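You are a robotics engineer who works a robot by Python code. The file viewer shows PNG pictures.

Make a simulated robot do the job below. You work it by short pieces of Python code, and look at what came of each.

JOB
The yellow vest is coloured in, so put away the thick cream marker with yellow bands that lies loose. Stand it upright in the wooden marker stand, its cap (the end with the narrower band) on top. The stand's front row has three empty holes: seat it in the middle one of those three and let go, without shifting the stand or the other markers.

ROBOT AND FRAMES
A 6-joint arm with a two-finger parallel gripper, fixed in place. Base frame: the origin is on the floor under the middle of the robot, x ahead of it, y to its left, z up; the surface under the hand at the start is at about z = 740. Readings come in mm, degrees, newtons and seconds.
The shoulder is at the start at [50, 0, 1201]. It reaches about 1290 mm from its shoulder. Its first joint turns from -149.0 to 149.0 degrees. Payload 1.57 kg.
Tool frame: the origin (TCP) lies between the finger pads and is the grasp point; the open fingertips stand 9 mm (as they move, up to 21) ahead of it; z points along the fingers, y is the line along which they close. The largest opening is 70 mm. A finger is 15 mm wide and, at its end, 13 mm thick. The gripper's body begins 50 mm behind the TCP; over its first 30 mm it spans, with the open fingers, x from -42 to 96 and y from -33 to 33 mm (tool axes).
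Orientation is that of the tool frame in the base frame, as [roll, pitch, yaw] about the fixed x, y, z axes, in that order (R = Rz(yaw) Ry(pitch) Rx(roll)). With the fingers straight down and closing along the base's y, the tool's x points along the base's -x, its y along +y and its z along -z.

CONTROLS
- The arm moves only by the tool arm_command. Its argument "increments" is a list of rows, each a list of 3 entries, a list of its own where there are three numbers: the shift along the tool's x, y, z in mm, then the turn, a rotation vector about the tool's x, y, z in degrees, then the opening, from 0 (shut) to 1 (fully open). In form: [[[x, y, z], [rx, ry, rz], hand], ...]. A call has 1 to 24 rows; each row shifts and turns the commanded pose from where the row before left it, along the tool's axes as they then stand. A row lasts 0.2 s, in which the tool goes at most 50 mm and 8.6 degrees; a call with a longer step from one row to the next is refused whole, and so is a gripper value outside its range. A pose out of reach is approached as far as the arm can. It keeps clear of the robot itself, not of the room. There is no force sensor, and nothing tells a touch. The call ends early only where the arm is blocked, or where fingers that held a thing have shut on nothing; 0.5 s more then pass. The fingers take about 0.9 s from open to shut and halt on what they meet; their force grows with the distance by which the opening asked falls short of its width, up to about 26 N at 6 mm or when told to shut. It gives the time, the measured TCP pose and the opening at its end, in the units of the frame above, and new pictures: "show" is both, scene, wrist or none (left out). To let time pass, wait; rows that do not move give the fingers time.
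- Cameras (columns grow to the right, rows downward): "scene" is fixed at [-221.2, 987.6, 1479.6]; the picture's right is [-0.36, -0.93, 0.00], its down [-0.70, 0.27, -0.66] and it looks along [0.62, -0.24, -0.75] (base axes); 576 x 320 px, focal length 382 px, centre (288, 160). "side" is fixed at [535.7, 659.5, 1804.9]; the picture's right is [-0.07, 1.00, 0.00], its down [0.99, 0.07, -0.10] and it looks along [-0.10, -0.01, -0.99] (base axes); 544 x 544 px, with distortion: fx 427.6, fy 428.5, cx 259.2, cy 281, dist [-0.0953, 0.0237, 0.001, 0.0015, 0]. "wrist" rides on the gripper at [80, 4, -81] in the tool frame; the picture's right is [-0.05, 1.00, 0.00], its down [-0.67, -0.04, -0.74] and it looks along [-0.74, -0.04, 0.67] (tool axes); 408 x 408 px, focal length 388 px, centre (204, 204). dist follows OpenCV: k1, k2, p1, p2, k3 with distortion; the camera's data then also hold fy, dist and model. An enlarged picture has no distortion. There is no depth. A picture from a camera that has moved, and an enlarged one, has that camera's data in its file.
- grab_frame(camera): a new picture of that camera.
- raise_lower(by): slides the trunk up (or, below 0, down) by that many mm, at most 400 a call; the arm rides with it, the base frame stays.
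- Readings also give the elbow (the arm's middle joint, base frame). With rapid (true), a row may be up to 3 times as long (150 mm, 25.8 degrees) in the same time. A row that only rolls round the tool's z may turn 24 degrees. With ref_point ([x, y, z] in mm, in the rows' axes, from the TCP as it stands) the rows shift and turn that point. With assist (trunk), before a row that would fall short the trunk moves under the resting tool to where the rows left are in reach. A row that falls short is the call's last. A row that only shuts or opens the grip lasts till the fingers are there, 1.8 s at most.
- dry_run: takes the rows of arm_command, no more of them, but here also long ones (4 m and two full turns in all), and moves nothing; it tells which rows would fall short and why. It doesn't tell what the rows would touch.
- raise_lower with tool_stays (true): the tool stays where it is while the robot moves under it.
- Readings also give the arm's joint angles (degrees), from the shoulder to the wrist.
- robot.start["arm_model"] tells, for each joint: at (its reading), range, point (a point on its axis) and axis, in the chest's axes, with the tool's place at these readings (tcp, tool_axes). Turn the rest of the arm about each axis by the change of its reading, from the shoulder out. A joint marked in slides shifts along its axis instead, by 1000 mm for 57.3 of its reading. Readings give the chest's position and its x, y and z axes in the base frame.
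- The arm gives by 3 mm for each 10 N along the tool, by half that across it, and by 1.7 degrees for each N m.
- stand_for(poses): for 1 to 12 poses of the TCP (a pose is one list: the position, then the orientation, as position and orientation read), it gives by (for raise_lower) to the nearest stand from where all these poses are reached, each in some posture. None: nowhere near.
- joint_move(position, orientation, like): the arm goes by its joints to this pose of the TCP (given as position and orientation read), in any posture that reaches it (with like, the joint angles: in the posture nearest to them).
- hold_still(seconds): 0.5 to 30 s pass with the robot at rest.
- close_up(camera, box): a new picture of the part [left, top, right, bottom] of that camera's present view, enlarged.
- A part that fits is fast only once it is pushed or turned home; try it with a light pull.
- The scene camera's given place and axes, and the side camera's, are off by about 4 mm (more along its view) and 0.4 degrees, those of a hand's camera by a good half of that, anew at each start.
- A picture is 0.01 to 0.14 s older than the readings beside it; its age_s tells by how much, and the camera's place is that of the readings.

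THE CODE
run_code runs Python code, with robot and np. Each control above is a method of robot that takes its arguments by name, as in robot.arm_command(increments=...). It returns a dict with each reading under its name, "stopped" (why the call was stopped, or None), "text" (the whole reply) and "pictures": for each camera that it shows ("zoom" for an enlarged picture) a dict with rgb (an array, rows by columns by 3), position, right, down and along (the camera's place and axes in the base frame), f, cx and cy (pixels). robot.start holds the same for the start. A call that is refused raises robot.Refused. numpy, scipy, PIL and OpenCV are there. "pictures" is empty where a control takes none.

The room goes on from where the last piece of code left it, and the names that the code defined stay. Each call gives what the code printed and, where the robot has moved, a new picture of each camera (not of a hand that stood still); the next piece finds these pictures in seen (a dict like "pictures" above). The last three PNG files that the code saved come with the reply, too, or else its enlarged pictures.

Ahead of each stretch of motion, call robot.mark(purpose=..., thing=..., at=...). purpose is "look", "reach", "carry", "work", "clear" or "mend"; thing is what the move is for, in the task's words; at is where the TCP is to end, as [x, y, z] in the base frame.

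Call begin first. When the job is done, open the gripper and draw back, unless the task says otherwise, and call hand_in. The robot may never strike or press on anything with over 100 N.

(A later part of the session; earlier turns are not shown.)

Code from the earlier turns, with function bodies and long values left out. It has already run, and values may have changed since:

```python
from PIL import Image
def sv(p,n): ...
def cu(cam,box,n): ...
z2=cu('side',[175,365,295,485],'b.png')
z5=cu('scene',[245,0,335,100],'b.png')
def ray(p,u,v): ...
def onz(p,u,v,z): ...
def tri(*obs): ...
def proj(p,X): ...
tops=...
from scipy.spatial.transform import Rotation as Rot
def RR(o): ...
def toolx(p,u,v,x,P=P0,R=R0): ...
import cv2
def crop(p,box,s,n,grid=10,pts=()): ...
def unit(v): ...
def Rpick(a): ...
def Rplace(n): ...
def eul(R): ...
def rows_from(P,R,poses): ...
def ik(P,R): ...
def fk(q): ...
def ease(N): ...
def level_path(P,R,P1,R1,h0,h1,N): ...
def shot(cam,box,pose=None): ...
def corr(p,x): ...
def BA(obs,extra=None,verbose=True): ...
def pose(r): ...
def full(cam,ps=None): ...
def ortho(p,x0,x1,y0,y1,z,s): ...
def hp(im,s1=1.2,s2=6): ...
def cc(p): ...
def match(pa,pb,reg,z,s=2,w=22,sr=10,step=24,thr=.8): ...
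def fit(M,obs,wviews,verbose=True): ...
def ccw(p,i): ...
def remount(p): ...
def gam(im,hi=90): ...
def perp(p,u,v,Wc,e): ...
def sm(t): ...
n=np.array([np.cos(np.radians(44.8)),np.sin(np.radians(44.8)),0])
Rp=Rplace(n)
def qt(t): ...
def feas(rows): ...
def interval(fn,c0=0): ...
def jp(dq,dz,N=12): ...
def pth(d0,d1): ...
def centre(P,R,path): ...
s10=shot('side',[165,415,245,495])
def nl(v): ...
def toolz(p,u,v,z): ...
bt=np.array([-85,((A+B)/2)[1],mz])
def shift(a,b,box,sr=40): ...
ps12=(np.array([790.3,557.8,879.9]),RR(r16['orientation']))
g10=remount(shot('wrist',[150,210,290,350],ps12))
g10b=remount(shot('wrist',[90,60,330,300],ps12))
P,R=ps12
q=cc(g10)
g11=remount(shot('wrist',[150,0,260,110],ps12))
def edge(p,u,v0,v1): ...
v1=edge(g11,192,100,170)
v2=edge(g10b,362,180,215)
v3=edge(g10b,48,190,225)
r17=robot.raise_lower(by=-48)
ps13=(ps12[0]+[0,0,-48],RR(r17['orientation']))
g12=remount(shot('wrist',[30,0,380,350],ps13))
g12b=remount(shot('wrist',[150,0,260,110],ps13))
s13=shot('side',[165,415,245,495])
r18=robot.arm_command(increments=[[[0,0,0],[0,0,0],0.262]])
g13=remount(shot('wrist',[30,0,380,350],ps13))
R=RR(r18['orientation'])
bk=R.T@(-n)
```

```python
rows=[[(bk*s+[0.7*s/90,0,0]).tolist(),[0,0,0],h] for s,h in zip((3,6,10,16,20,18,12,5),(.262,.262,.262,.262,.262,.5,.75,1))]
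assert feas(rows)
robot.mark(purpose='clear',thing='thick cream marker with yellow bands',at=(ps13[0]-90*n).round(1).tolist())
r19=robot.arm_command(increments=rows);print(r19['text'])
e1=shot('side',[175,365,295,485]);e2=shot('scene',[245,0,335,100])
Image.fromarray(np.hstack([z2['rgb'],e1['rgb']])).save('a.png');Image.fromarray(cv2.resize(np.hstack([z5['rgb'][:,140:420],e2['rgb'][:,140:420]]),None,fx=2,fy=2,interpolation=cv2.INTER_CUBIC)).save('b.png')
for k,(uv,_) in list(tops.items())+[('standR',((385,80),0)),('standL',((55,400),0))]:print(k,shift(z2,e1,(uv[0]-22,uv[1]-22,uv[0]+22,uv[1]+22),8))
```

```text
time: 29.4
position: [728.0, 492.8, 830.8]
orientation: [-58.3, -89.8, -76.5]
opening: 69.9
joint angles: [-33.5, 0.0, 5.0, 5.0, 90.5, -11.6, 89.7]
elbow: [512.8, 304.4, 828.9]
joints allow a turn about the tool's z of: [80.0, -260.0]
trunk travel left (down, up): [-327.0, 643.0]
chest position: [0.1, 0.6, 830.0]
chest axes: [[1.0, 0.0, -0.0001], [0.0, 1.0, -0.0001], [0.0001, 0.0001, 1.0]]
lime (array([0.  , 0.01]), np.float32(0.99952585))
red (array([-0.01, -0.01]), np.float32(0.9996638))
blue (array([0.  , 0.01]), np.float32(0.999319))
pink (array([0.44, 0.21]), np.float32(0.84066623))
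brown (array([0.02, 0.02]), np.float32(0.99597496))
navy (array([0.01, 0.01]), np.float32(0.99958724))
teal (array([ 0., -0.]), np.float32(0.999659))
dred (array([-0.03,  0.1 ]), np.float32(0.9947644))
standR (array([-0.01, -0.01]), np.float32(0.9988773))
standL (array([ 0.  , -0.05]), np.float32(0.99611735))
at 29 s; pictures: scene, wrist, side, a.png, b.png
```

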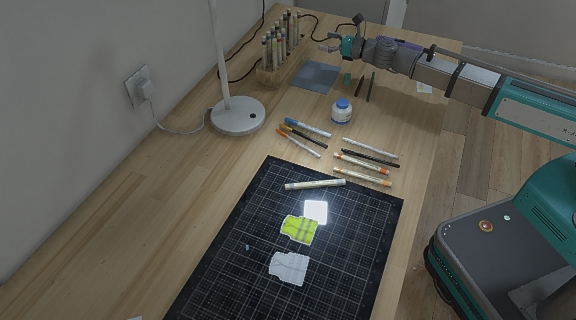

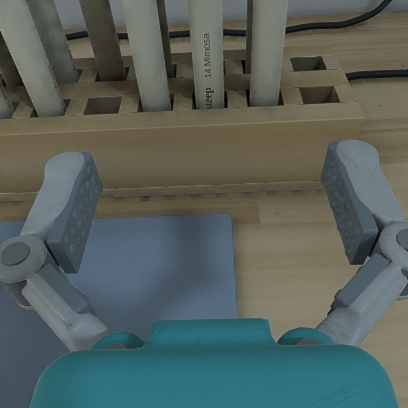

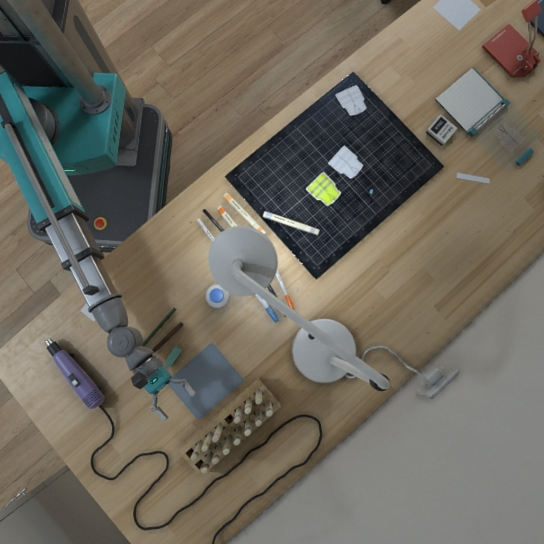

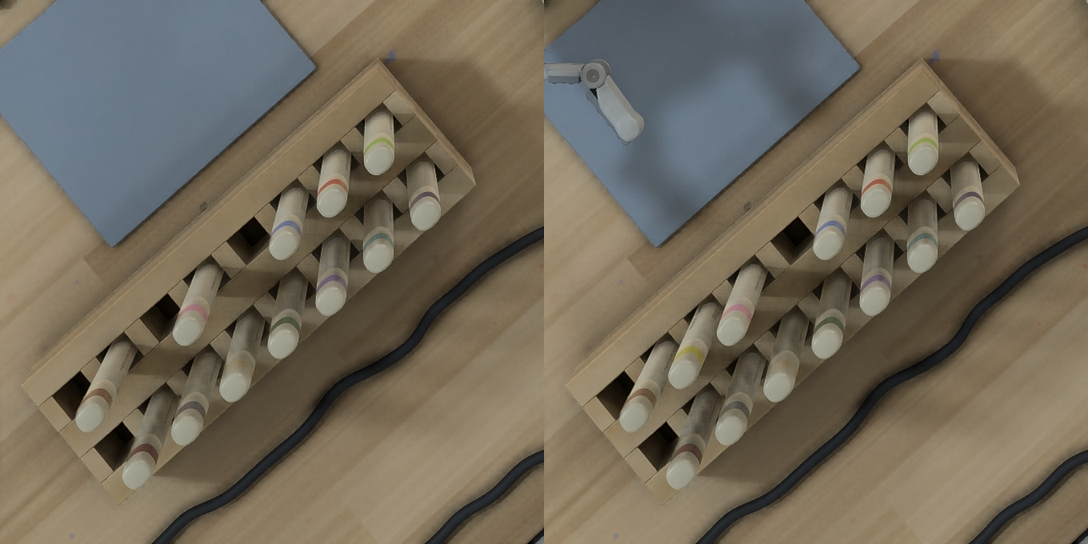

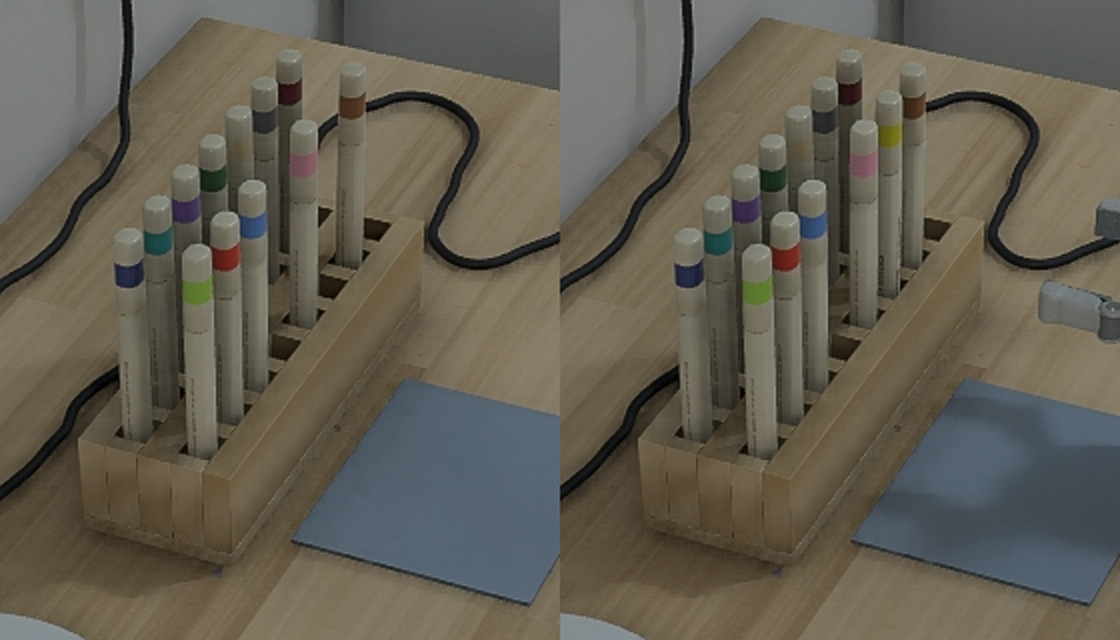

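Request:
hand_in()

```text
Handed in.
```

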